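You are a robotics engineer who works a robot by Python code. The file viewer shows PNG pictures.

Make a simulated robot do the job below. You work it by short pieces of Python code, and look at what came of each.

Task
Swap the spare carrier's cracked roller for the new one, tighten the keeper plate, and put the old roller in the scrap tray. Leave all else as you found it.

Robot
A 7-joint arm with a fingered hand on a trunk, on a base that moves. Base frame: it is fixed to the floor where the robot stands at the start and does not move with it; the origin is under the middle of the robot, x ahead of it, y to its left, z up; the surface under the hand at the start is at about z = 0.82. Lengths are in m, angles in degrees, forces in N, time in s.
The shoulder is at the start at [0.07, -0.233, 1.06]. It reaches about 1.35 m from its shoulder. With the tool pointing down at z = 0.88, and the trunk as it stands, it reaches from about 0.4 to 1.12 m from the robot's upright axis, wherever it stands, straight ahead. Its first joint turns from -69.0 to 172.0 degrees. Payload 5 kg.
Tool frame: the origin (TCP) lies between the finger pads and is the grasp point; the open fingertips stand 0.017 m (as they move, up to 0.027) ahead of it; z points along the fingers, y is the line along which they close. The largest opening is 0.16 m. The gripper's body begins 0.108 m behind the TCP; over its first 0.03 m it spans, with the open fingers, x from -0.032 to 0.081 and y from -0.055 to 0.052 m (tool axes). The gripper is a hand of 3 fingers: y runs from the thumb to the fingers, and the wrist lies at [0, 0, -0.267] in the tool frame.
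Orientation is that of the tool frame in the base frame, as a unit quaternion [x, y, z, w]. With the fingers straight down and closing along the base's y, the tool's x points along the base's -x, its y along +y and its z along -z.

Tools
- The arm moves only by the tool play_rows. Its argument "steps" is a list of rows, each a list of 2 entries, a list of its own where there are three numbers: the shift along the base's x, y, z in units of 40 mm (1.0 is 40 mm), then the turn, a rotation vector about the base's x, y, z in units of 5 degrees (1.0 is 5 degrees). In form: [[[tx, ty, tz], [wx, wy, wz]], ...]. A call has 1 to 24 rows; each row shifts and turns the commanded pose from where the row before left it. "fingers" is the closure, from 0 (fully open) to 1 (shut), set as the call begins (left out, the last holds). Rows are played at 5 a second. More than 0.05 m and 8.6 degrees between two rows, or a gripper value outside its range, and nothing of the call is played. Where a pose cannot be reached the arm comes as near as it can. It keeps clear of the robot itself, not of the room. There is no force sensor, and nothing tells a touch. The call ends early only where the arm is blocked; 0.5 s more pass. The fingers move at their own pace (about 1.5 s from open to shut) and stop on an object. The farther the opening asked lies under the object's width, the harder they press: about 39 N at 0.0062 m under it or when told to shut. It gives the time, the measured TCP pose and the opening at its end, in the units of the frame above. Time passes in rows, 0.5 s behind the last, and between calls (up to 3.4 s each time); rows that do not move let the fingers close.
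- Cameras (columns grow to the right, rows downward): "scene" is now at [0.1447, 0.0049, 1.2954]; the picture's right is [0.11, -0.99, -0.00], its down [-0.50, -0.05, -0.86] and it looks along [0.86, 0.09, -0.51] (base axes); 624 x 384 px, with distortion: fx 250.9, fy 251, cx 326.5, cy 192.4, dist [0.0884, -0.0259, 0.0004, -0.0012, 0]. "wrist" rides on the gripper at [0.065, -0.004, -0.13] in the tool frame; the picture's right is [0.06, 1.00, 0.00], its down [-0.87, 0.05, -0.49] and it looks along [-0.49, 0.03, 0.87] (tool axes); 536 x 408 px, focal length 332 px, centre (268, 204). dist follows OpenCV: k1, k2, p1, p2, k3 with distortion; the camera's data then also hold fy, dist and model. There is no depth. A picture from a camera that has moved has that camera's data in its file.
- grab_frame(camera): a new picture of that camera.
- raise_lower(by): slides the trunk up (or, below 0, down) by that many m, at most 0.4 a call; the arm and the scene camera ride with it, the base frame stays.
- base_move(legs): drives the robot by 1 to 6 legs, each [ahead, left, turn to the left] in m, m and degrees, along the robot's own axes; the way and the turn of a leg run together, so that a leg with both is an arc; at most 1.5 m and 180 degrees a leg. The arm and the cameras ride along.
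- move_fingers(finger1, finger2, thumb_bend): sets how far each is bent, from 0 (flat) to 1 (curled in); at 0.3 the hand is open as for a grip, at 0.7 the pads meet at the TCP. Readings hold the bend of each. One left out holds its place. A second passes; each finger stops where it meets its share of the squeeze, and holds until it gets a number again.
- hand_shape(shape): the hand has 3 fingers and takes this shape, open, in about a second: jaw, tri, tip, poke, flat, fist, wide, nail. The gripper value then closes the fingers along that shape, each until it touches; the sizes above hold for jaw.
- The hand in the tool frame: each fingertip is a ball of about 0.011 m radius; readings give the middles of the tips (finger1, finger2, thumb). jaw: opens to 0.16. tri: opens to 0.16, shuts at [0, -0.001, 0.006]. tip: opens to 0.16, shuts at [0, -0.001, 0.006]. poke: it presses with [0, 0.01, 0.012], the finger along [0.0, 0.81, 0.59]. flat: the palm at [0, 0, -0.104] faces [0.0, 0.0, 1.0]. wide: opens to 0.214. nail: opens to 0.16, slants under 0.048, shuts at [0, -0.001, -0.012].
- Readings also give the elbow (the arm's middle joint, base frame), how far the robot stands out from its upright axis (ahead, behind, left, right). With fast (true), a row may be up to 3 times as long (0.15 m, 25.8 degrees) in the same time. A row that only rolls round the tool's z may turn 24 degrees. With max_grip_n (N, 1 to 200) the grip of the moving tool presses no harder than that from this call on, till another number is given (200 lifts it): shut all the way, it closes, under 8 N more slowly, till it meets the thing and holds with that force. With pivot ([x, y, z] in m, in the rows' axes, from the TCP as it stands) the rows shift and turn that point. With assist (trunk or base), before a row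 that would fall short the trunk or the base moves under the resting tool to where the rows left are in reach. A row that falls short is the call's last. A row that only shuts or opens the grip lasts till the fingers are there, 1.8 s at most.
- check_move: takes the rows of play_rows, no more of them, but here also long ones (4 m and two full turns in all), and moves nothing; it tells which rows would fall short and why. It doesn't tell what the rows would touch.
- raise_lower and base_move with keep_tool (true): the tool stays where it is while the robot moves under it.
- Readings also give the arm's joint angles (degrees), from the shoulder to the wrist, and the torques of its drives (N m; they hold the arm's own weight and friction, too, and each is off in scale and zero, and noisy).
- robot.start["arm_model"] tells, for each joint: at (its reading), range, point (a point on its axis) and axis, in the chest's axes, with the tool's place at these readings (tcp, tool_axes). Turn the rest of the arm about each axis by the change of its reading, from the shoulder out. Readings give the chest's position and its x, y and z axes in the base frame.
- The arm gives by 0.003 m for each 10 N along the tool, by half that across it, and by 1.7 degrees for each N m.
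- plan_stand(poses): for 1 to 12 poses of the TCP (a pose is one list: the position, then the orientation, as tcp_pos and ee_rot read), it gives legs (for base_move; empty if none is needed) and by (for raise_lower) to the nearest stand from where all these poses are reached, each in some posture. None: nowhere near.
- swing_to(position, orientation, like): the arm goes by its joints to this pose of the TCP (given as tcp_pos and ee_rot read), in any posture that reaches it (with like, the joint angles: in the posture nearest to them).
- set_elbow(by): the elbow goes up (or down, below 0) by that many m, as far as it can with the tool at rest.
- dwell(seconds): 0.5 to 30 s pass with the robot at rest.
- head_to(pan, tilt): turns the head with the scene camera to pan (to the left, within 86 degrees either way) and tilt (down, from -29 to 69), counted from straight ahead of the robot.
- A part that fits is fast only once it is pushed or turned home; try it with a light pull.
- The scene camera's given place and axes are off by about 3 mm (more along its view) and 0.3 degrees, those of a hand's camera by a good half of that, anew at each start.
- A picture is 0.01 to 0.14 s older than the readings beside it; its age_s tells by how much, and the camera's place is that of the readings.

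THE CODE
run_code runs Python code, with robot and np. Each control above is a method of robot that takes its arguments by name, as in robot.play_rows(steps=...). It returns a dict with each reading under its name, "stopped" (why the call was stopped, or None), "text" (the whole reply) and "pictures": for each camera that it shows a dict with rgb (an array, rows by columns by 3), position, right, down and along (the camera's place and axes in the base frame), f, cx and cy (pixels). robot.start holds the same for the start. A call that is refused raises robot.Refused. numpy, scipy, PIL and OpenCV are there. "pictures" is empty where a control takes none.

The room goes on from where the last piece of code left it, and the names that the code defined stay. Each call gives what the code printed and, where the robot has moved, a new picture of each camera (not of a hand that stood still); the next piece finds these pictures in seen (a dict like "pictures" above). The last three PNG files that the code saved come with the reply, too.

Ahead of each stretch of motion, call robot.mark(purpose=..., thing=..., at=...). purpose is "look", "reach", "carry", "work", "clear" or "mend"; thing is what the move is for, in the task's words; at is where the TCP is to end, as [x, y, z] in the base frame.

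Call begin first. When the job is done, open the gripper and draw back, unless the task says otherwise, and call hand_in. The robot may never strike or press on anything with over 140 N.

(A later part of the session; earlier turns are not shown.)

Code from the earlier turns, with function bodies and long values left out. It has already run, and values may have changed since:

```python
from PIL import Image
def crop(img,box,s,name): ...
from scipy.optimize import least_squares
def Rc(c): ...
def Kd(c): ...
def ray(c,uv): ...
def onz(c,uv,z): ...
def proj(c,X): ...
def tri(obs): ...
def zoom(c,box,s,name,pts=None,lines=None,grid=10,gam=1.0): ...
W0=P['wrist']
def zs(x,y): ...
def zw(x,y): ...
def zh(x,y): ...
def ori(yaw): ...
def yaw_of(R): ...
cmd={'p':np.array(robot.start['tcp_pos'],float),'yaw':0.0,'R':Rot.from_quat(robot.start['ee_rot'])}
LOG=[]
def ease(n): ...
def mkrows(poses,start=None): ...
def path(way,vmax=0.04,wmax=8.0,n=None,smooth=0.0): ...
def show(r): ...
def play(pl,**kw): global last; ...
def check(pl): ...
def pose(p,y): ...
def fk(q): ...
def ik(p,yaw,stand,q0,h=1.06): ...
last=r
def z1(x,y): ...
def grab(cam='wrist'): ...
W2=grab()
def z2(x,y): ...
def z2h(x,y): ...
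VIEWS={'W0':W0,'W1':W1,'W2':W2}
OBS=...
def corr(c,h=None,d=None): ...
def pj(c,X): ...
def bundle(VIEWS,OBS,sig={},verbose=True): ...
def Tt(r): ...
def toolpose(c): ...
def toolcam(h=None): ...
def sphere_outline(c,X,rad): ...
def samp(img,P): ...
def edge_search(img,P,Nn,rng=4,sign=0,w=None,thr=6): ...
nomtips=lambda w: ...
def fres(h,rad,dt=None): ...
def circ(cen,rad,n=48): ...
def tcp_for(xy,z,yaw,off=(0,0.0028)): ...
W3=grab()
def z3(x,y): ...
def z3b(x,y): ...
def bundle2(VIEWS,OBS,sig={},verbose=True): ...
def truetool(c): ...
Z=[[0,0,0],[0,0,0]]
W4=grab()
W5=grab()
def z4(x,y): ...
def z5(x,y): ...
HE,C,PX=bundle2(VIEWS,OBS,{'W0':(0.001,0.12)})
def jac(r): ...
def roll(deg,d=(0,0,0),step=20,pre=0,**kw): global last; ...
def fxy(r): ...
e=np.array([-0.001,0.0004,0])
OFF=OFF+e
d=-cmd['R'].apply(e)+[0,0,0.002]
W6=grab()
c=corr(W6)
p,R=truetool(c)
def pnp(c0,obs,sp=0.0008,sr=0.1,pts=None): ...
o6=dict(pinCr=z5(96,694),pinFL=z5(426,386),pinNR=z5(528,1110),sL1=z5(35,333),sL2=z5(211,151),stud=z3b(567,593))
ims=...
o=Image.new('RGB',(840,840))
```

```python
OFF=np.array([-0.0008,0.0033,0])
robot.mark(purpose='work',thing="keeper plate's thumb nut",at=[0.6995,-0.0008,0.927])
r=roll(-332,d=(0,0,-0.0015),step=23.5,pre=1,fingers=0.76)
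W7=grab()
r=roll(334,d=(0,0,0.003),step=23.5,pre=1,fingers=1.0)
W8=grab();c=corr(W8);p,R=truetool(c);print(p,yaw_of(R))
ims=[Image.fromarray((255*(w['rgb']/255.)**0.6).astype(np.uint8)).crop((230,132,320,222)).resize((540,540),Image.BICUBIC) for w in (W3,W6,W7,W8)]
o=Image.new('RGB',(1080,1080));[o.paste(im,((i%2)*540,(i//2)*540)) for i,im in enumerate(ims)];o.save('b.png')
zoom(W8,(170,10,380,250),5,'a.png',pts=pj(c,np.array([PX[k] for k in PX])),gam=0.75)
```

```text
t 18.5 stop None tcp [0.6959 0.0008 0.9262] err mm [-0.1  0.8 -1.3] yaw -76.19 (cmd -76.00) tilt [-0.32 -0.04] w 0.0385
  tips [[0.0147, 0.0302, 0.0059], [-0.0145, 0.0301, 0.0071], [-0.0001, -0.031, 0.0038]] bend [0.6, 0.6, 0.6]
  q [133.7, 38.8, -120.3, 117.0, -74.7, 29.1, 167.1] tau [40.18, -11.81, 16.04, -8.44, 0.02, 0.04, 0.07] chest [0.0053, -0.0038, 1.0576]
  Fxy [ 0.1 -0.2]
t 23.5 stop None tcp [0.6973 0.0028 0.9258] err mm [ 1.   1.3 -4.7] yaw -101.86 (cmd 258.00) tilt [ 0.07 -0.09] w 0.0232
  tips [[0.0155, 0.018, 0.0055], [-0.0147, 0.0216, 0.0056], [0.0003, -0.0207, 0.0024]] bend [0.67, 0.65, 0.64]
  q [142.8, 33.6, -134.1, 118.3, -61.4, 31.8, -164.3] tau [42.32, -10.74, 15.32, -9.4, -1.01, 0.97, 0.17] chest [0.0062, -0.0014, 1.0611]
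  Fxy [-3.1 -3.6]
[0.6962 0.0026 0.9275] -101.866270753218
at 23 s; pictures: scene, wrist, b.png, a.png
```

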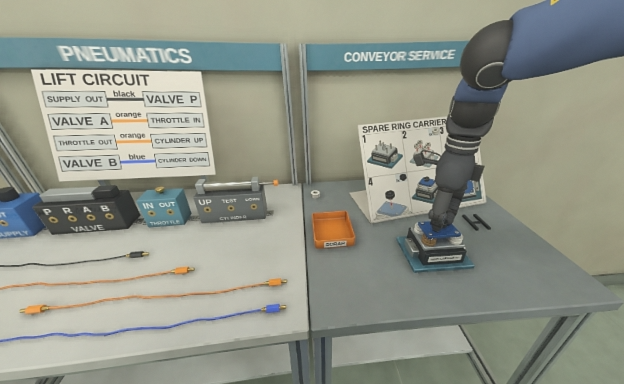

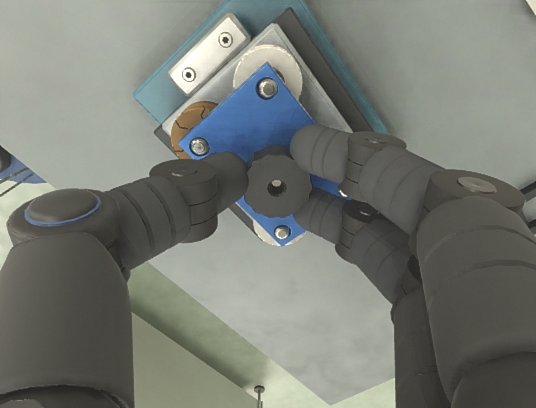

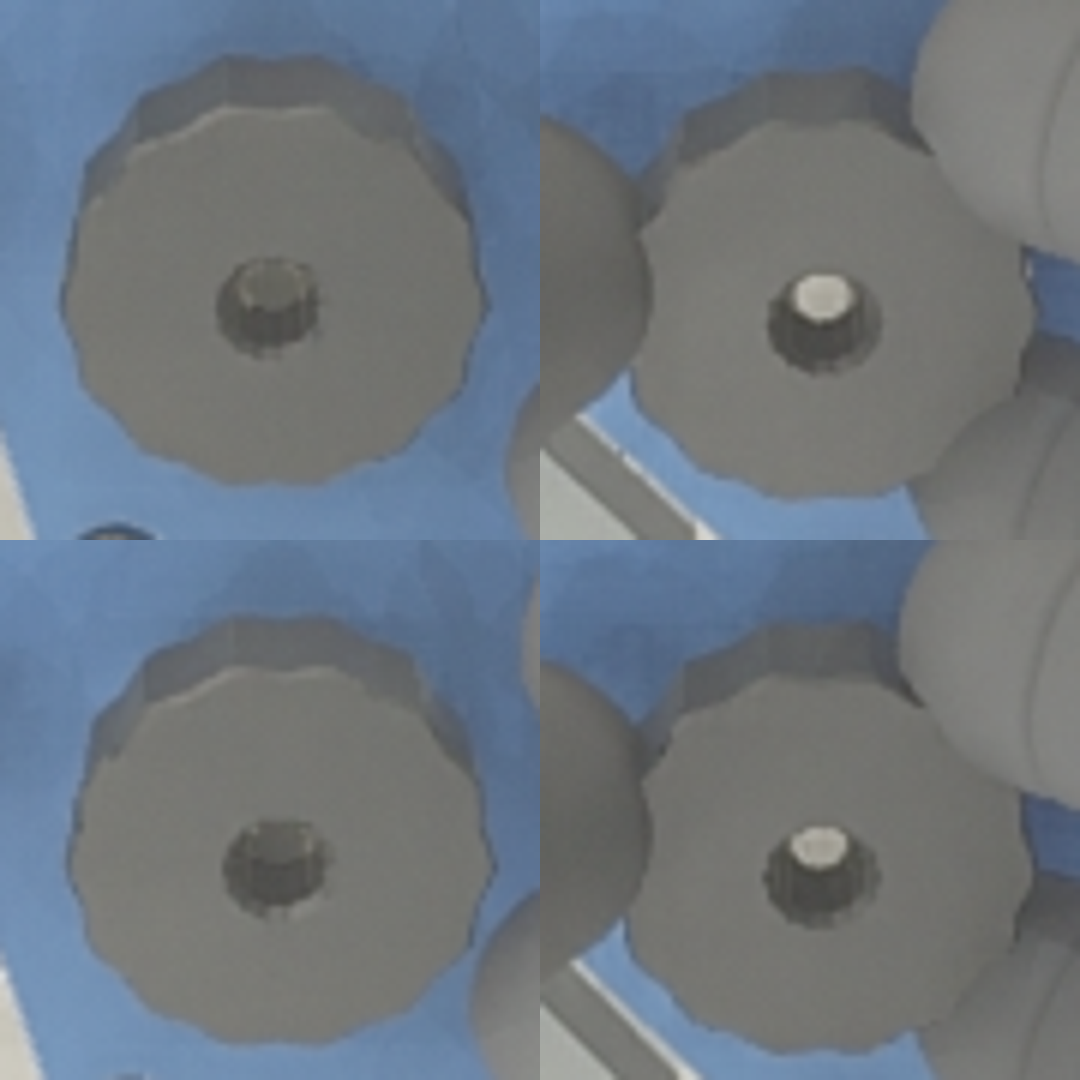

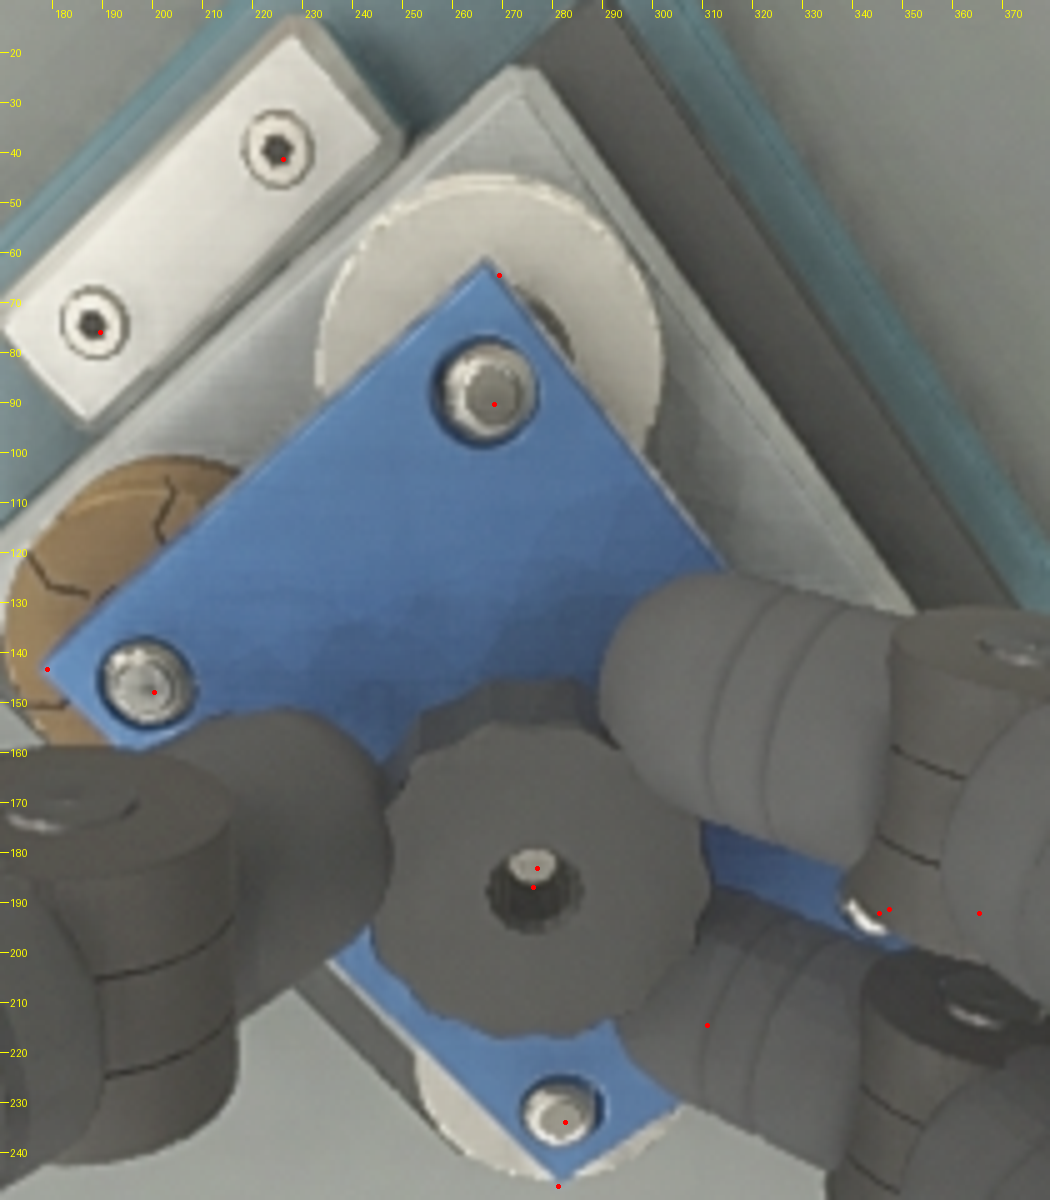

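```python
def z8(x,y): return np.array((170+x/5-.5,10+y/5-.5))
c8=pnp(W8,dict(pinCr=z8(147,686),pinFL=z8(492,395),pinNR=z8(562,1116),sL1=z8(92,324),sL2=z8(277,150)))
OFF=np.array([-0.001,0.0034,0])
r=roll(-334,d=(0.0003,0,-0.002),step=23.5,pre=1,fingers=0.76)
W9=grab()
r=roll(334,d=(0,0,0.003),step=23.5,pre=1,fingers=1.0)
W10=grab();c=corr(W10);p,R=truetool(c);print(p,yaw_of(R))
def quad(ws,box=(230,132,320,222),name='b.png',g=0.6):
    ims=[Image.fromarray((255*(w['rgb']/255.)**g).astype(np.uint8)).crop(box).resize((540,int(540*(box[3]-box[1])/(box[2]-box[0]))),Image.BICUBIC) for w in ws]
    H=ims[0].height;o=Image.new('RGB',(1080,H*((len(ws)+1)//2)));[o.paste(im,((i%2)*540,(i//2)*H)) for i,im in enumerate(ims)];o.save(name)
quad((W7,W8,W9,W10))
zoom(W10,(170,10,380,250),5,'a.png',pts=pj(c,np.array([PX[k] for k in PX])),gam=0.75)
```

```text
pnp d [ 0.02 -0.72 -0.5 ] [-0.09 -0.12 -0.02] res 0.58 tool [0.6965 0.0017 0.9271] yaw -101.88 [ 0.27 -0.01] stud in tool [-1.79  3.64  5.36]
t 28.5 stop None tcp [ 0.6974 -0.0001  0.9291] err mm [ 1.2 -0.   0.6] yaw -76.19 (cmd -76.00) tilt [-0.28 -0.36] w 0.0388
  tips [[0.015, 0.0295, 0.0078], [-0.0154, 0.03, 0.0065], [0.0, -0.0315, 0.0051]] bend [0.6, 0.6, 0.6]
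  q [133.7, 38.8, -120.2, 116.9, -74.9, 29.1, 166.9] tau [40.91, -12.33, 15.87, -8.74, 0.02, 0.1, 0.13] chest [0.0051, -0.0045, 1.0588]
  Fxy [-0.1 -0.2]
t 33.5 stop None tcp [0.6975 0.0026 0.9279] err mm [ 0.9  1.1 -3.6] yaw -101.86 (cmd 258.00) tilt [-0.07  0.09] w 0.0219
  tips [[0.0146, 0.0185, 0.0056], [-0.0143, 0.0221, 0.0059], [0.0006, -0.02, 0.0047]] bend [0.67, 0.65, 0.65]
  q [143.5, 33.2, -135.1, 118.1, -60.5, 32.5, -164.4] tau [42.51, -11.43, 15.54, -11.07, -0.48, 0.41, 0.24] chest [0.0057, -0.0025, 1.0591]
  Fxy [-1.2 -1.8]
[0.6973 0.0028 0.9278] -101.82082398683632
at 33 s; pictures: scene, wrist, b.png, a.png
```

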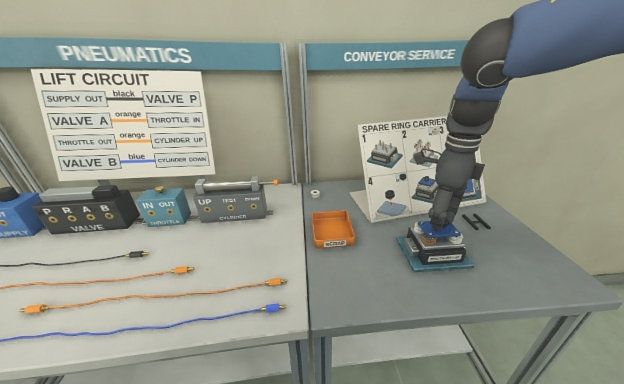

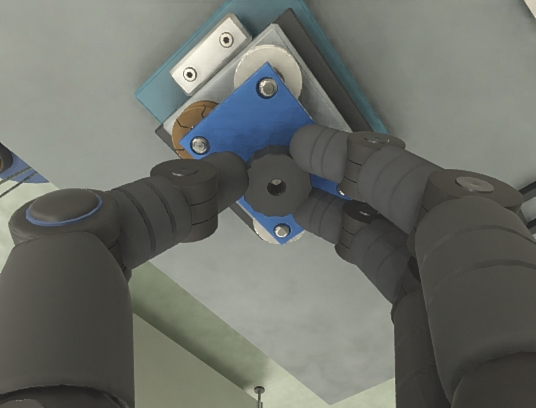

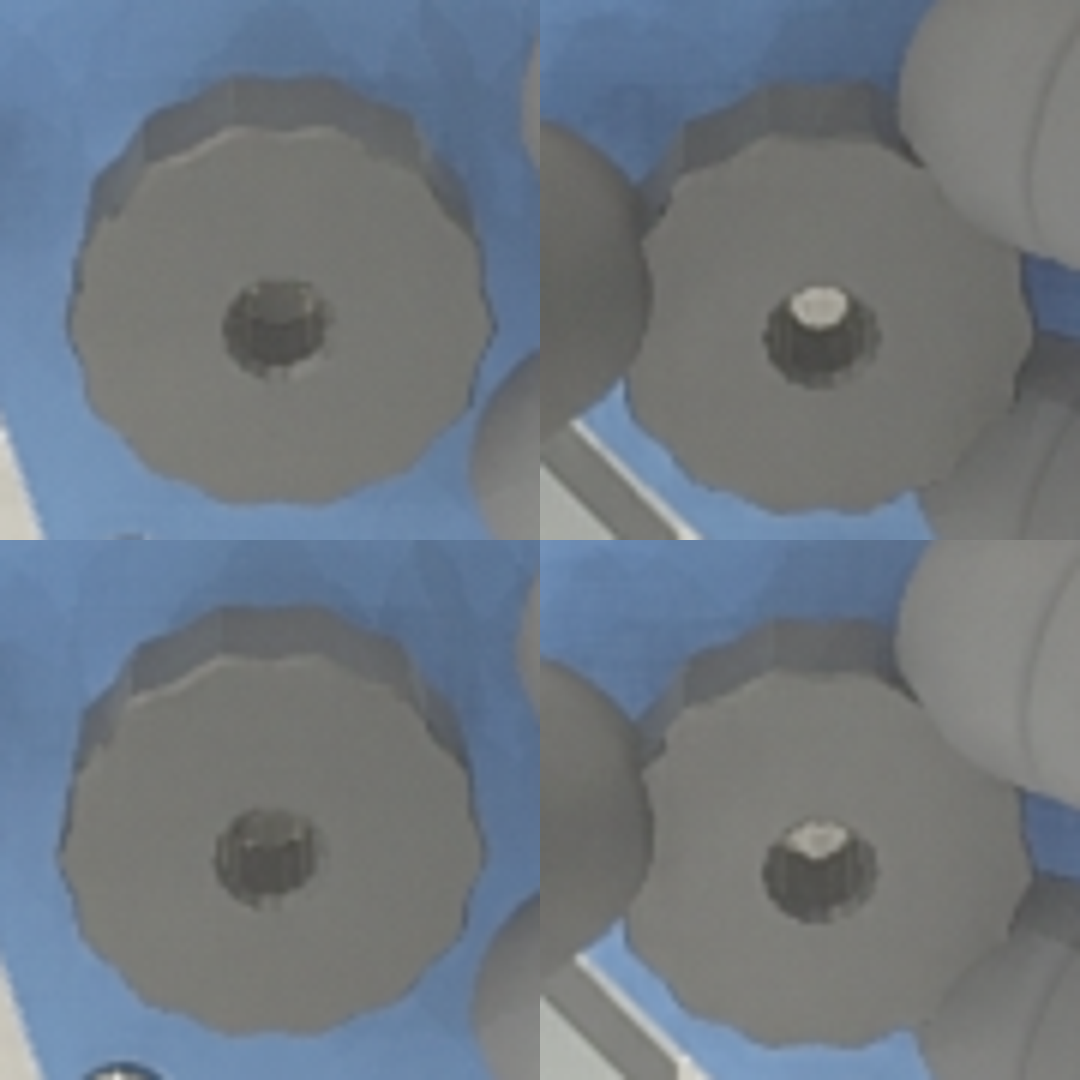

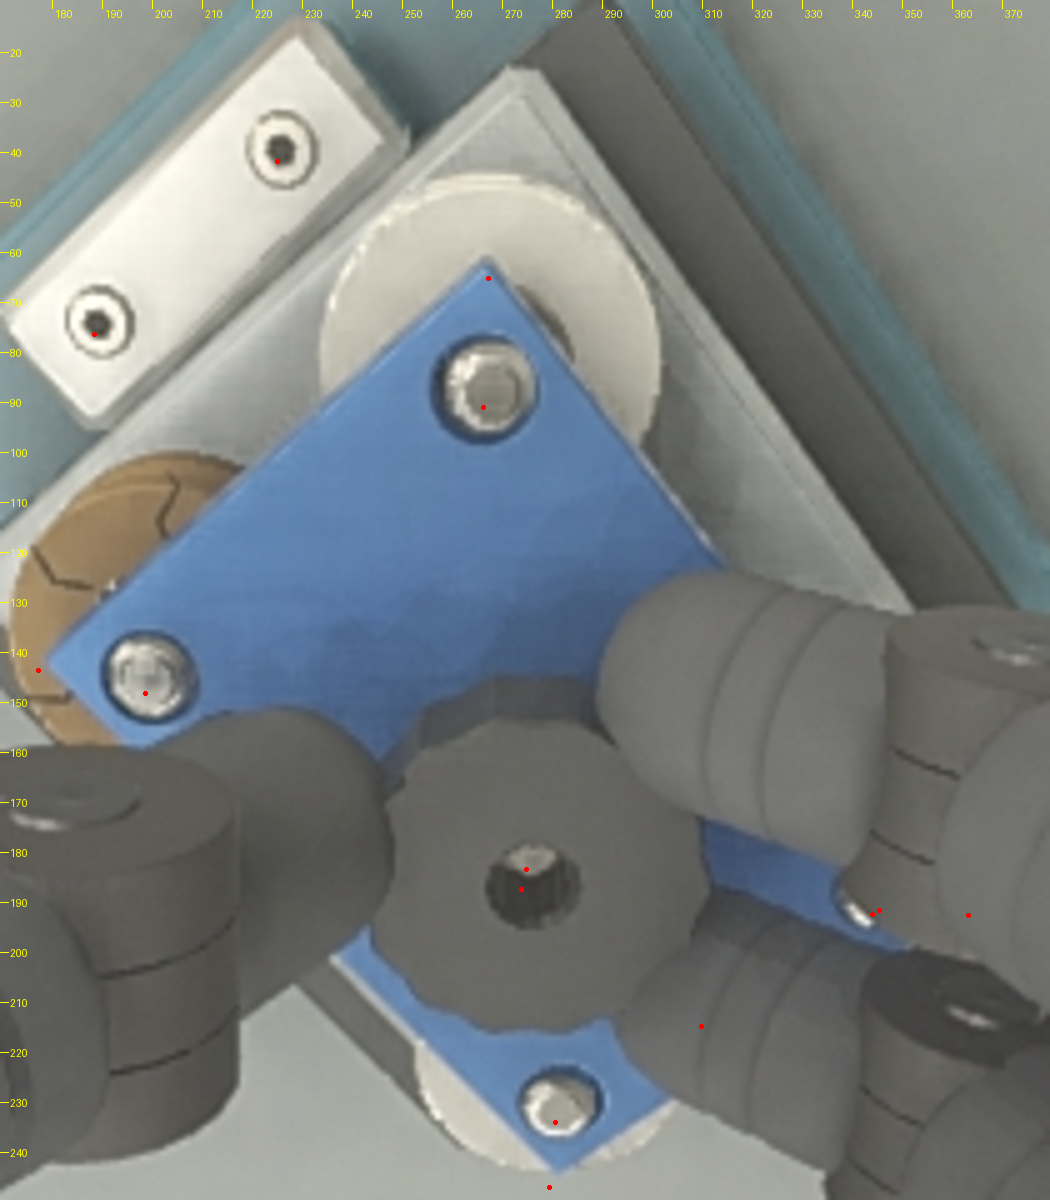

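```python
c10=pnp(W10,dict(pinCr=z8(148,677),pinFL=z8(492,391),pinNR=z8(560,1106),sL1=z8(97,323),sL2=z8(281,150)))
print(cmd)
for r in LOG: print(r['time'],r['joint torques'],np.round(jac(r)[:4,2],2))
```

```text
pnp d [-0.67 -1.    1.24] [-0.02 -0.06 -0.03] res 0.86 tool [0.6967 0.0017 0.9291] yaw -101.85 [-0.    0.08] stud in tool [-1.85  3.43  7.34]
{'p': array([0.6966, 0.0015, 0.9315]), 'yaw': np.float64(258.0), 'R': Rotation.from_matrix(array([[ 0.2079,  0.9781,  0.    ],
                            [ 0.9781, -0.2079, -0.    ],
                            [-0.    ,  0.    , -1.    ]]))}
4.8 [39.3, -11.68, 14.76, -10.18, 0.04, 0.13, 0.14] [ 0.59  0.02  0.36 -0.27]
6.4 [40.71, -11.92, 15.91, -8.41, 0.14, -0.01, 0.12] [ 0.59  0.02  0.38 -0.23]
8.8 [40.98, -11.46, 15.43, -11.13, 0.05, -0.8, 0.44] [ 0.59  0.02  0.37 -0.24]
11.2 [38.53, -13.01, 15.88, -7.72, 1.62, 0.92, 0.19] [ 0.6   0.02  0.36 -0.25]
13.5 [41.19, -11.26, 15.86, -9.97, -0.14, 0.14, 0.23] [ 0.59  0.02  0.36 -0.25]
18.5 [40.18, -11.81, 16.04, -8.44, 0.02, 0.04, 0.07] [ 0.59  0.02  0.38 -0.23]
23.5 [42.32, -10.74, 15.32, -9.4, -1.01, 0.97, 0.17] [ 0.59  0.02  0.34 -0.27]
28.5 [40.91, -12.33, 15.87, -8.74, 0.02, 0.1, 0.13] [ 0.59  0.02  0.38 -0.23]
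33.5 [42.51, -11.43, 15.54, -11.07, -0.48, 0.41, 0.24] [ 0.59  0.02  0.34 -0.27]
at 33 s; pictures: none, as the robot has not moved
```

```python
r=play([(cmd['p']+[0,0,0.0015],258),(cmd['p']+[0,0,0.003],258)]);print(fxy(r))
W11=grab();c=corr(W11);p,R=truetool(c);print(p,yaw_of(R))
quad((W10,W11))
zoom(W11,(170,10,380,250),5,'a.png',pts=pj(c,np.array([PX[k] for k in PX])),gam=0.75)
```

```text
t 34.1 stop None tcp [0.6967 0.0037 0.9286] err mm [ 0.1  2.2 -5.9] yaw -101.93 (cmd 258.00) tilt [-0.07  0.09] w 0.0217
  tips [[0.0146, 0.0185, 0.0056], [-0.0143, 0.0221, 0.0059], [-0.0002, -0.0218, 0.003]] bend [0.67, 0.65, 0.65]
  q [141.5, 34.7, -131.9, 117.9, -63.7, 31.8, -164.8] tau [48.35, -11.73, 18.49, -13.76, -0.58, -0.17, 0.23] chest [0.0051, -0.0029, 1.06]
[ 1. -2.]
[0.6975 0.0022 0.9302] -102.04675330895024
at 34 s; pictures: scene, wrist, b.png, a.png
```

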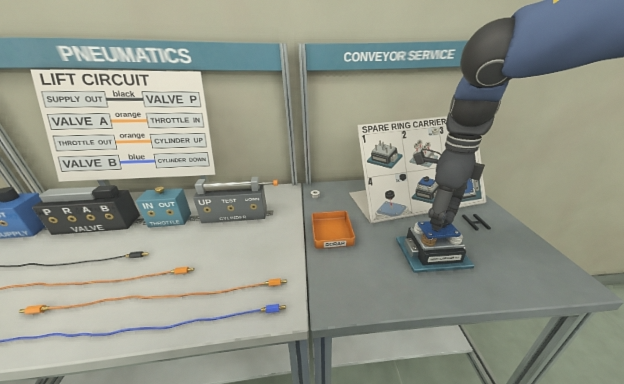

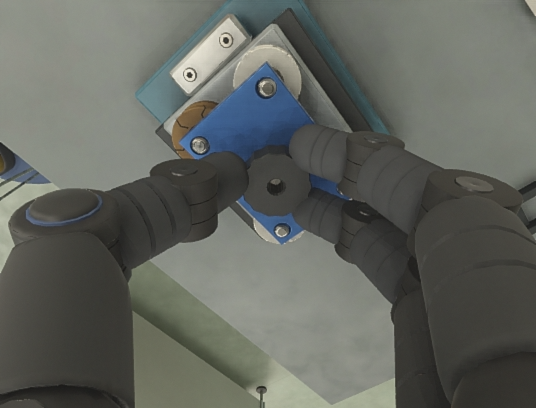

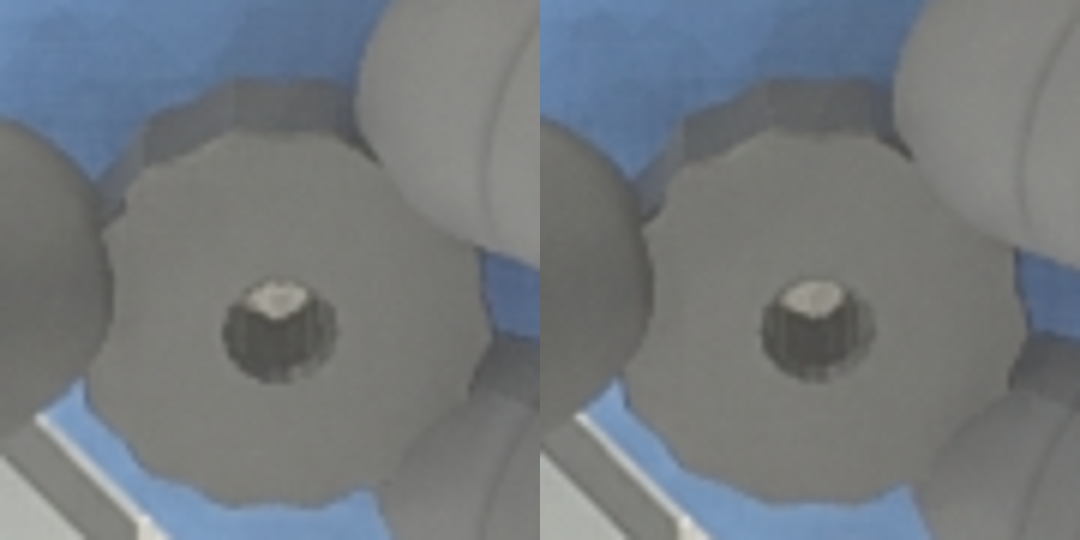

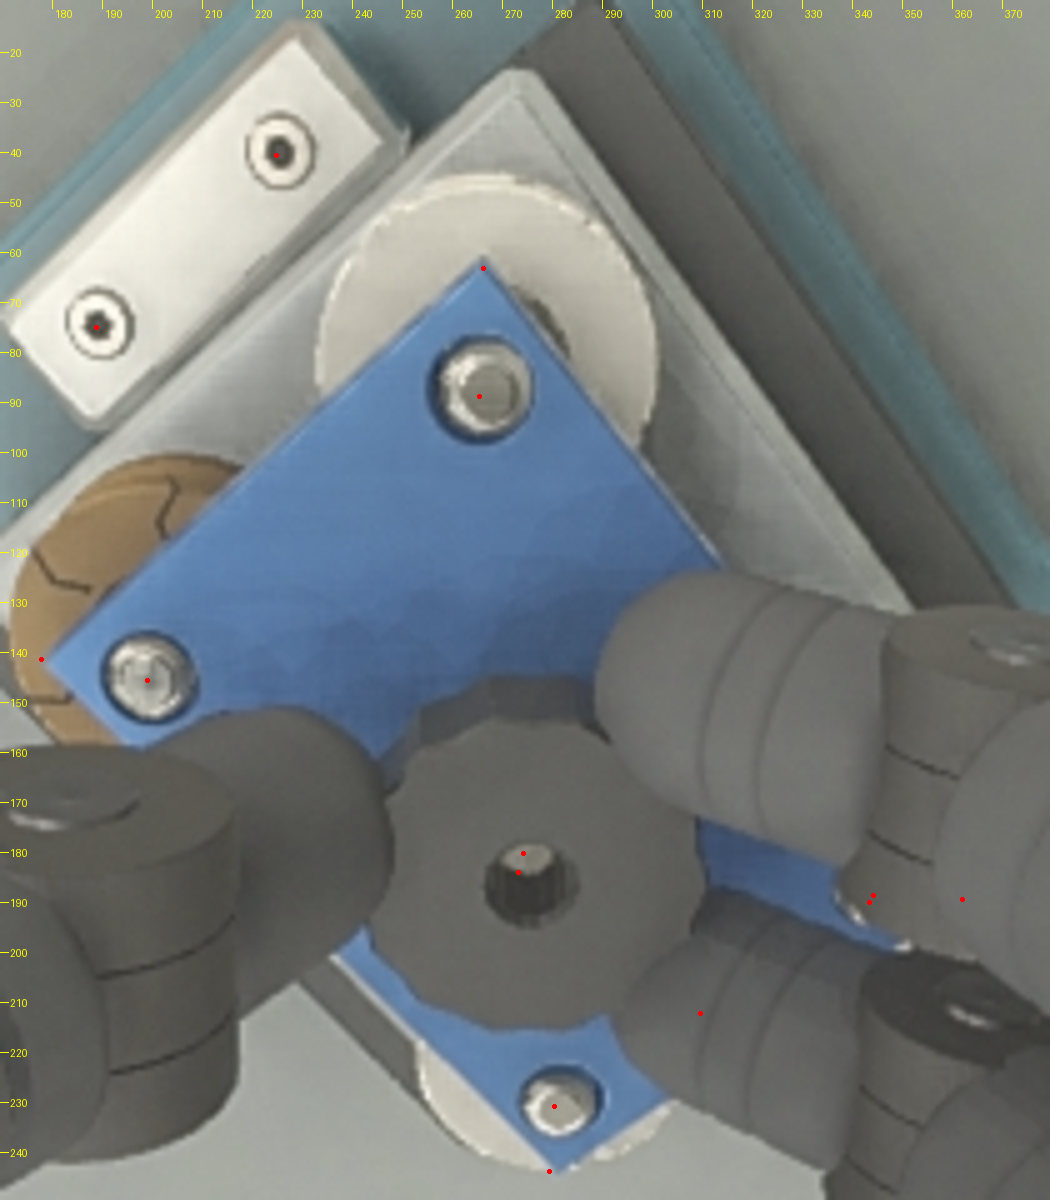

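```python
def roll(deg,d=(0,0,0),step=23.5,pre=(),post=(),**kw):
    global last
    n=1
    while np.diff(np.r_[0,ease(n)]).max()*abs(deg)>step: n+=1
    ks=np.diff(np.r_[0,ease(n)]);d=np.array(d,float)
    piv=cmd['R'].apply(OFF);cen=cmd['p']+piv
    sh=lambda L:[[(np.array(v,float)/0.04).tolist(),[0,0,0]] for v in L]
    rows=sh(pre)+[[(d*k/0.04).tolist(),[0,0,float(deg*k/5)]] for k in ks]+sh(post)
    r=robot.play_rows(steps=rows,pivot=piv.tolist(),**kw)
    tot=d+sum((np.array(v,float) for v in list(pre)+list(post)),np.zeros(3))
    cmd['yaw']+=deg;cmd['R']=ori(cmd['yaw']);cmd['p']=cen+tot-cmd['R'].apply(OFF)
    last=r;LOG.append(r);show(r);print('  Fxy',fxy(r))
    if r['stopped']:print(r['text'])
    return r
O3=(0,0,0)
r=roll(-334,pre=[(0,0,-0.0045),O3],fingers=0.76)
W12=grab()
r=roll(334,d=(0,0,0.003),pre=[O3],post=[(0,0,0.002)],fingers=1.0)
W13=grab();c=corr(W13);p,R=truetool(c);print(p,yaw_of(R))
quad((W9,W11,W12,W13))
zoom(W13,(170,10,380,250),5,'a.png',pts=pj(c,np.array([PX[k] for k in PX])),gam=0.75)
```

```text
t 38.6 stop None tcp [0.6981 0.001  0.9297] err mm [ 1.9  1.1 -0.3] yaw -76.19 (cmd -76.00) tilt [ 0.02 -0.16] w 0.0386
  tips [[0.0143, 0.0303, 0.006], [-0.0152, 0.0305, 0.0052], [-0.0004, -0.031, 0.0041]] bend [0.6, 0.6, 0.61]
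  q [134.5, 38.7, -121.2, 117.2, -73.9, 29.0, 167.3] tau [40.01, -12.54, 15.6, -9.08, 0.02, 0.3, -0.02] chest [0.0059, -0.0033, 1.0583]
  Fxy [-0.9 -0.2]
t 43.7 stop None tcp [0.6975 0.0029 0.9297] err mm [ 0.9  1.4 -5.3] yaw -101.70 (cmd 258.00) tilt [-0.06  0.25] w 0.0208
  tips [[0.0153, 0.0187, 0.0052], [-0.015, 0.0215, 0.0059], [0.0008, -0.02, 0.0049]] bend [0.66, 0.65, 0.65]
  q [144.0, 33.0, -135.6, 118.1, -60.0, 32.9, -164.4] tau [45.35, -10.16, 15.78, -15.3, -0.98, -0.99, 0.12] chest [0.0063, -0.0032, 1.058]
  Fxy [ 4.2 -3. ]
[0.6968 0.0009 0.9309] -101.75739705845041
at 44 s; pictures: scene, wrist, b.png, a.png
```

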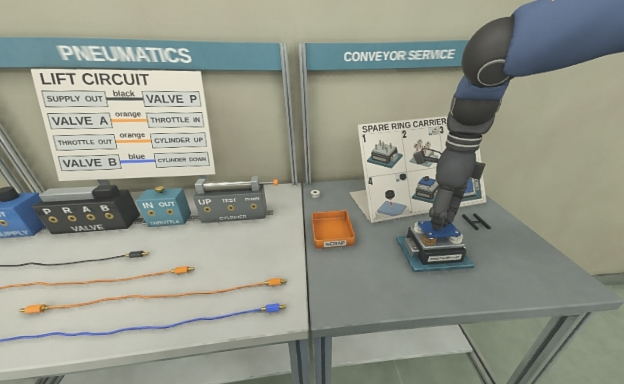

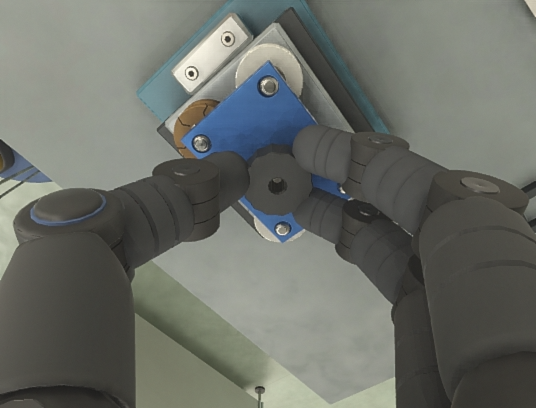

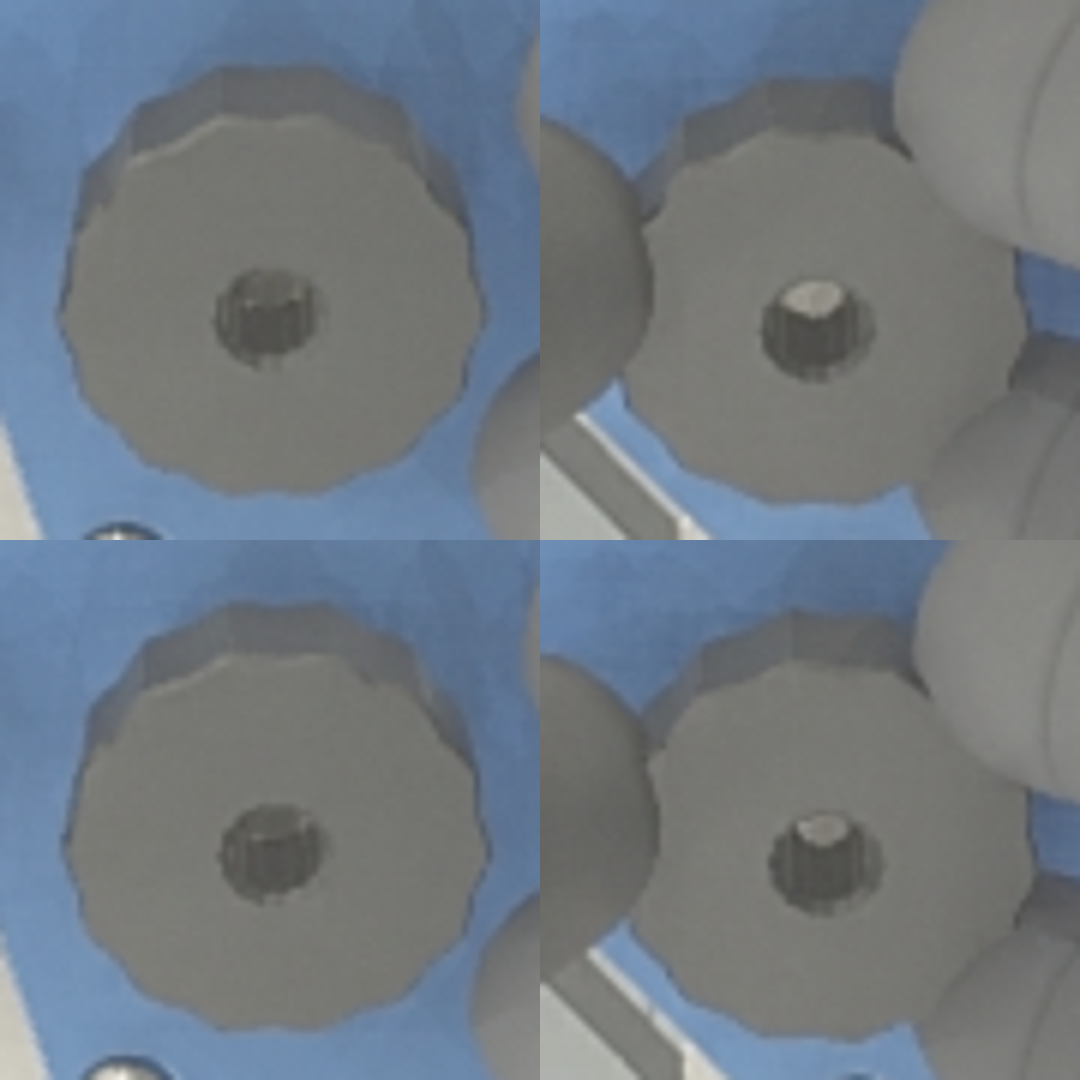

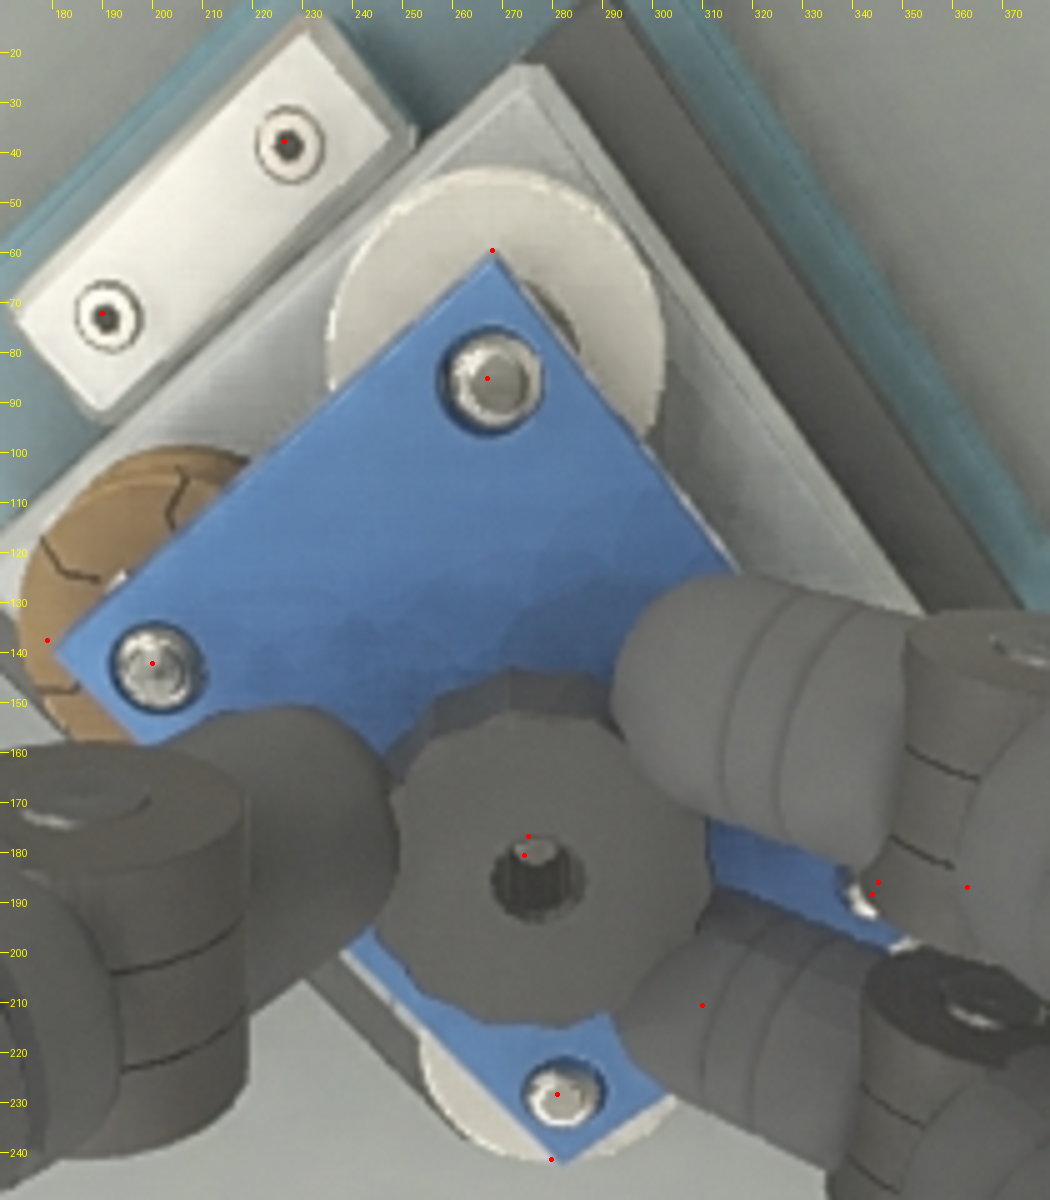

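```python
r=roll(-334,pre=[(-0.0003,0,-0.004),O3],fingers=0.76)
W14=grab()
r=roll(334,d=(0,0,0.003),pre=[O3],post=[(0,0,0.002)],fingers=1.0)
W15=grab();c=corr(W15);p,R=truetool(c);print(p,yaw_of(R))
quad((W12,W13,W14,W15))
zoom(W15,(170,10,380,250),5,'a.png',pts=pj(c,np.array([PX[k] for k in PX])),gam=0.75)
```

```text
t 48.3 stop None tcp [0.695  0.0011 0.93  ] err mm [-0.9  1.2 -1. ] yaw -76.19 (cmd -76.00) tilt [-0.37 -0.29] w 0.0378
  tips [[0.0147, 0.0285, 0.0067], [-0.0153, 0.0306, 0.0067], [-0.0001, -0.031, 0.0052]] bend [0.6, 0.6, 0.6]
  q [134.4, 38.6, -121.0, 117.1, -74.2, 29.4, 167.2] tau [39.99, -12.12, 15.58, -9.05, 0.06, 0.14, 0.13] chest [0.0057, -0.0034, 1.0588]
  Fxy [-0.3 -0. ]
t 53.5 stop None tcp [0.6967 0.0012 0.9351] err mm [ 0.4 -0.3 -0.9] yaw -102.09 (cmd 258.00) tilt [-0.07  0.09] w 0.0218
  tips [[0.0154, 0.0187, 0.0063], [-0.015, 0.0223, 0.0061], [-0.0002, -0.0201, 0.0031]] bend [0.66, 0.64, 0.64]
  q [143.7, 33.3, -134.7, 117.8, -61.1, 33.1, -164.5] tau [38.76, -12.11, 13.53, -10.32, 0.07, 0.04, 0.18] chest [0.0056, -0.0033, 1.0588]
  Fxy [0.1 0. ]
[0.6966 0.0031 0.9358] -102.14421241773795
at 54 s; pictures: scene, wrist, b.png, a.png
```

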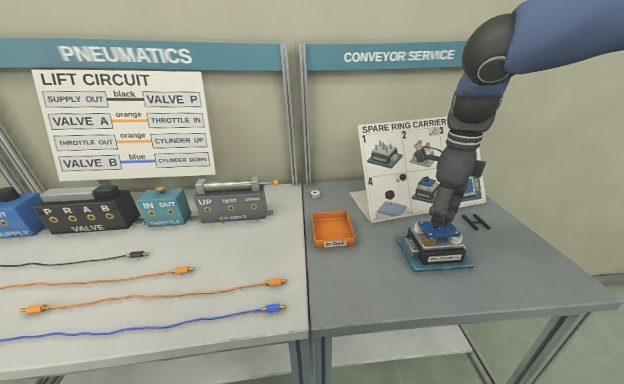

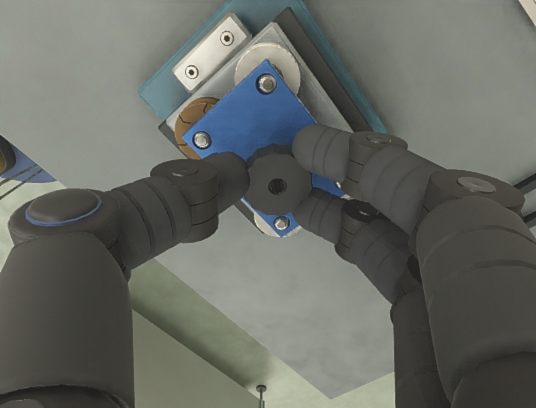

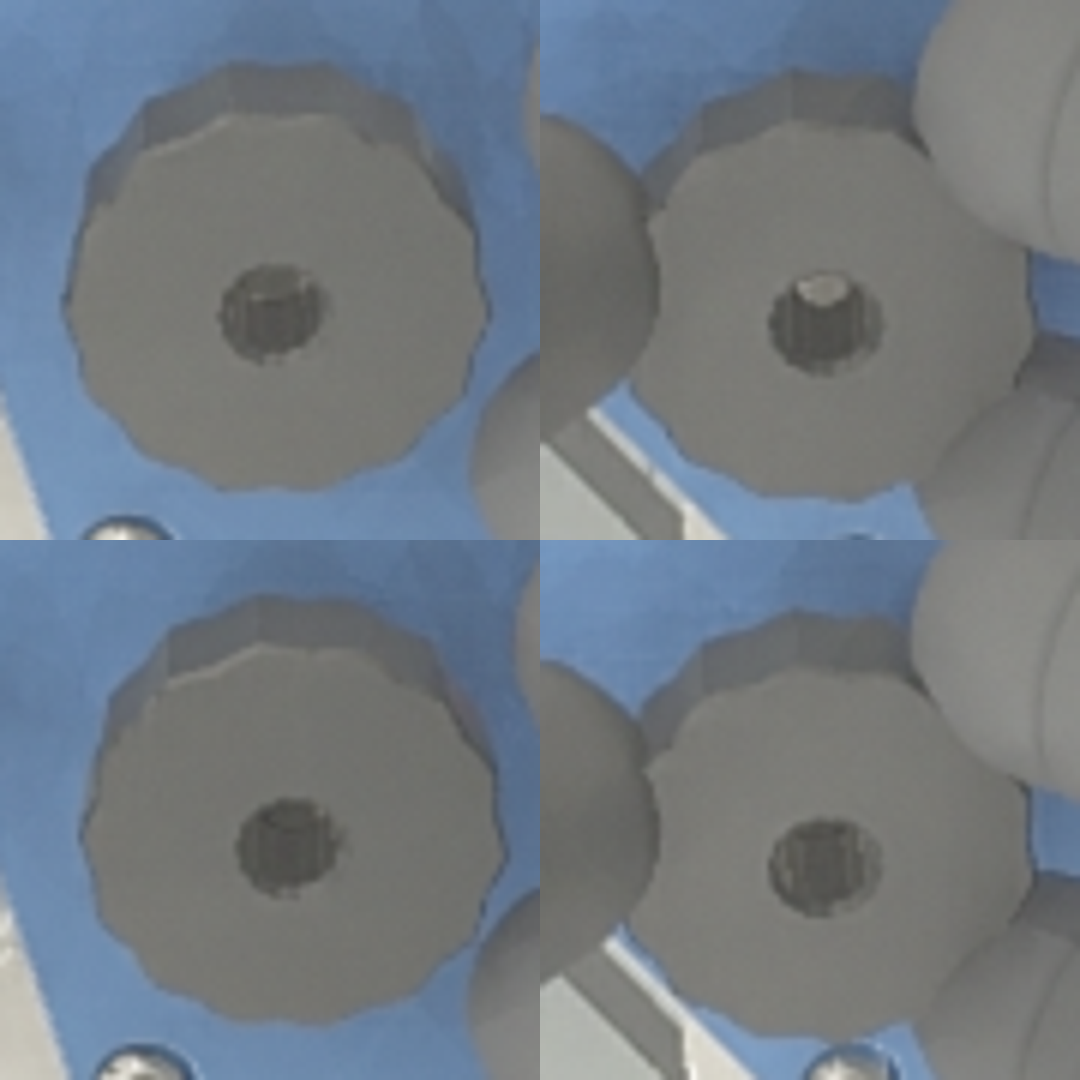

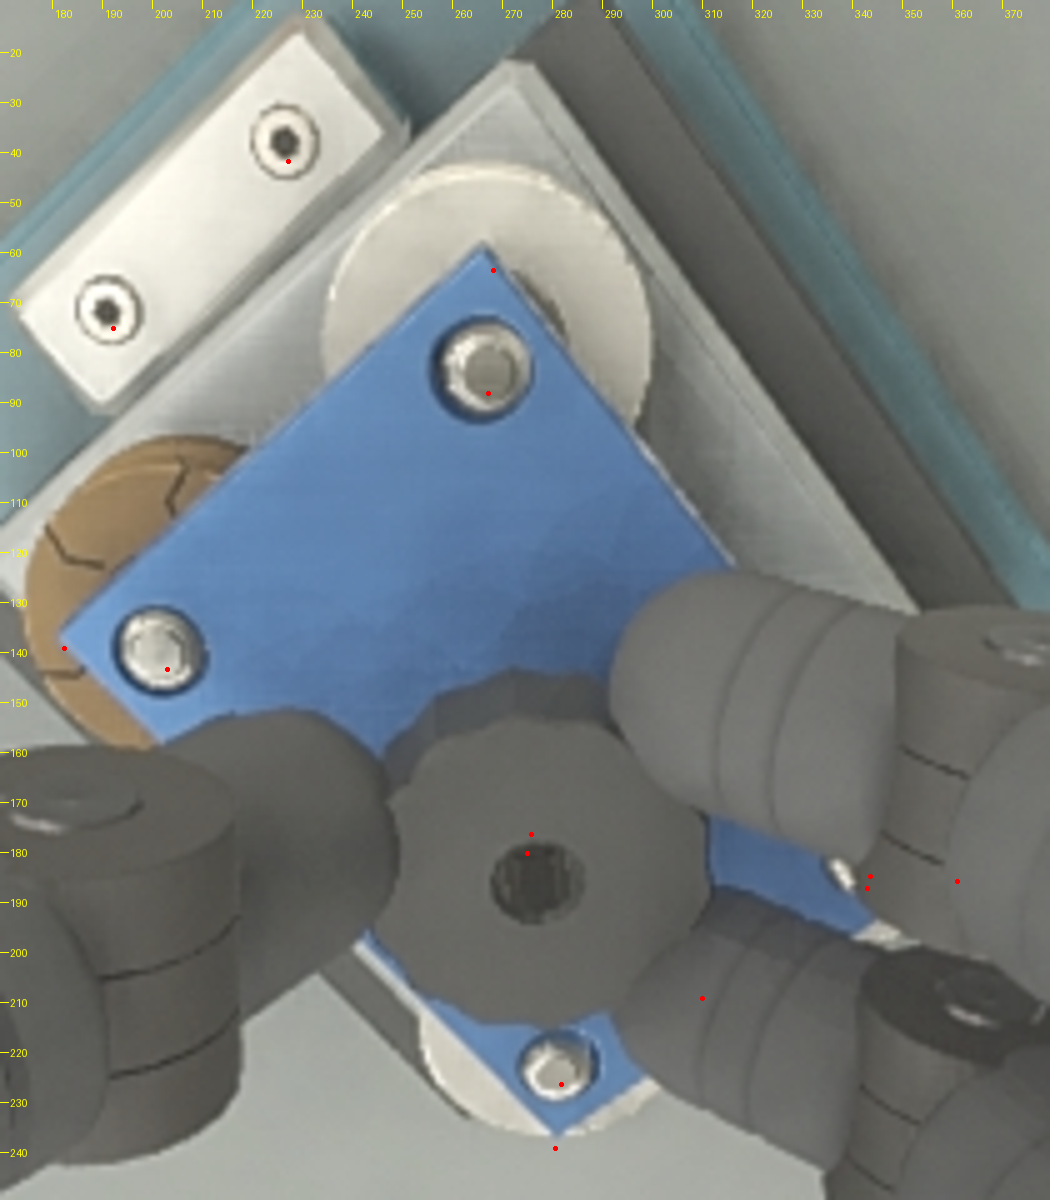

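```python
c15=pnp(W15,dict(pinCr=z8(161,651),pinFL=z8(490,373),pinNR=z8(558,1071),sL1=z8(106,312),sL2=z8(285,142)))
def vert(c,top_uv,bot_uv,ztop):
    T=onz(c,top_uv,ztop);s=least_squares(lambda z:pj(c,np.r_[T[:2],z])[0]-bot_uv,[ztop-0.005]);return s.x[0],s.fun
for a,b in (((207,166),(209,131)),((818,232),(799,192)),((137,403),(143,370)),((728,464),(715,424))): print(vert(C['W2'],z2h(*a),z2h(*b),0.8303))
print(tri([(C['W0'],np.array((130.,120.))),(C['W2'],np.array((110.,335.)))]))
NP=np.array([0.73,-0.18])
pl=path([(cmd['p']+[0,0,0.022],258),((0.705,-0.03,0.965),248),((0.725,-0.15,0.935),205),((0.73,-0.18,0.88),190),((0.73,-0.18,0.842),190)]);check(pl)
zoom(W0,(110,100,160,140),12,'a.png');zoom(W2,(90,315,140,355),12,'b.png')
```

```text
pnp d [-0.24 -1.65 -0.14] [-0.08 -0.07  0.07] res 0.84 tool [0.6967 0.0013 0.9357] yaw -102.07 [0.03 0.11] stud in tool [-1.42  3.38 14.01]
(np.float64(0.8245878716614227), array([-0.824 ,  0.1536]))
(np.float64(0.823407862024146), array([ 0.1939, -0.081 ]))
(np.float64(0.8251655024731038), array([-1.0564,  0.1532]))
(np.float64(0.8238728220148926), array([-0.095 ,  0.0334]))
(array([ 0.7196, -0.361 ,  0.8251]), [array([-0.1,  1.2]), array([-0.8, -0.7])])
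every row is in reach
fingertips at the last pose, as now bent (base frame): [[0.748, -0.195, 0.835], [0.719, -0.203, 0.835], [0.727, -0.159, 0.838]]
at 54 s; pictures: scene, wrist, a.png, b.png
```

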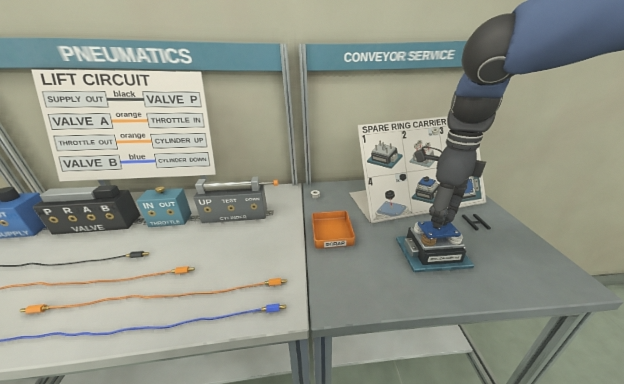

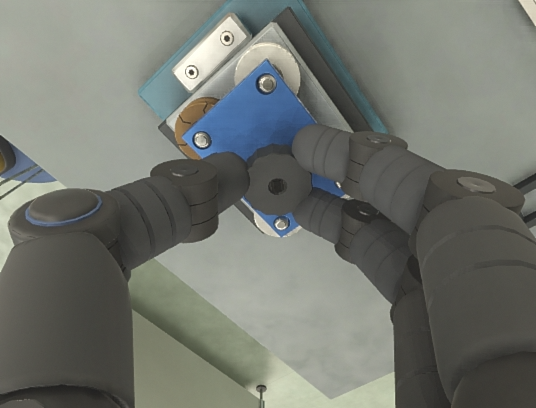

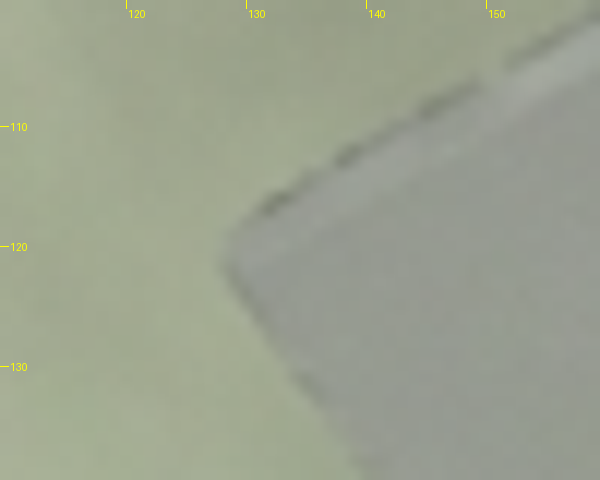

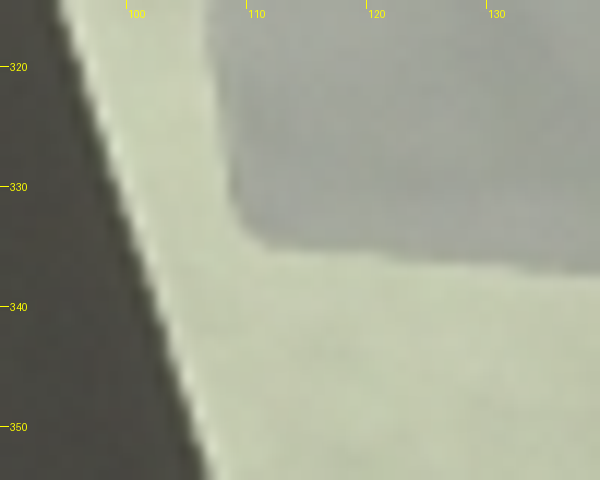

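```python
def path2(pre,way,post=(),**kw):
    """explicit first rows, eased polyline, explicit last rows"""
    sv=dict(cmd);pre=[(np.array(p,float),y) for p,y in pre]
    if pre: cmd['p'],cmd['yaw']=pre[-1]
    pl=path(way,**kw);cmd.update(sv)
    return pre+pl+[(np.array(p,float),y) for p,y in post]
p0=cmd['p'].copy();NP=np.array([0.735,-0.195])
pl=path2([(p0+[0,0,0.005],258),(p0+[0,0,0.014],258)],[(p0+[0,0,0.028],256),((0.706,-0.04,0.968),244),((0.728,-0.16,0.935),205),((*NP,0.88),190),((*NP,0.853),190)],[((*NP,0.847),190),((*NP,0.844),190)])
print(len(pl))
robot.mark(purpose='carry',thing="keeper plate's thumb nut",at=[*NP,0.844])
r=play(pl);print(fxy(r));W16=grab();p,R=truetool(corr(W16));print(p,yaw_of(R));quad((W15,W16))
```

```text
16
t 57.2 stop None tcp [ 0.7359 -0.1955  0.8425] err mm [ 0.9 -0.5 -1.5] yaw -170.36 (cmd 190.00) tilt [-0.11 -0.01] w 0.0218
  tips [[0.0154, 0.0187, 0.0063], [-0.015, 0.0223, 0.0061], [-0.0002, -0.0201, 0.0031]] bend [0.66, 0.64, 0.64]
  q [140.0, 54.6, -138.8, 118.9, -72.8, 20.7, -116.3] tau [35.37, -23.29, 16.45, -6.45, -0.04, 0.02, 0.21] chest [0.0055, -0.0046, 1.06]
[ 0.1 -0.4]
[ 0.735  -0.1927  0.8442] -170.33654526300128
at 57 s; pictures: scene, wrist, b.png
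```

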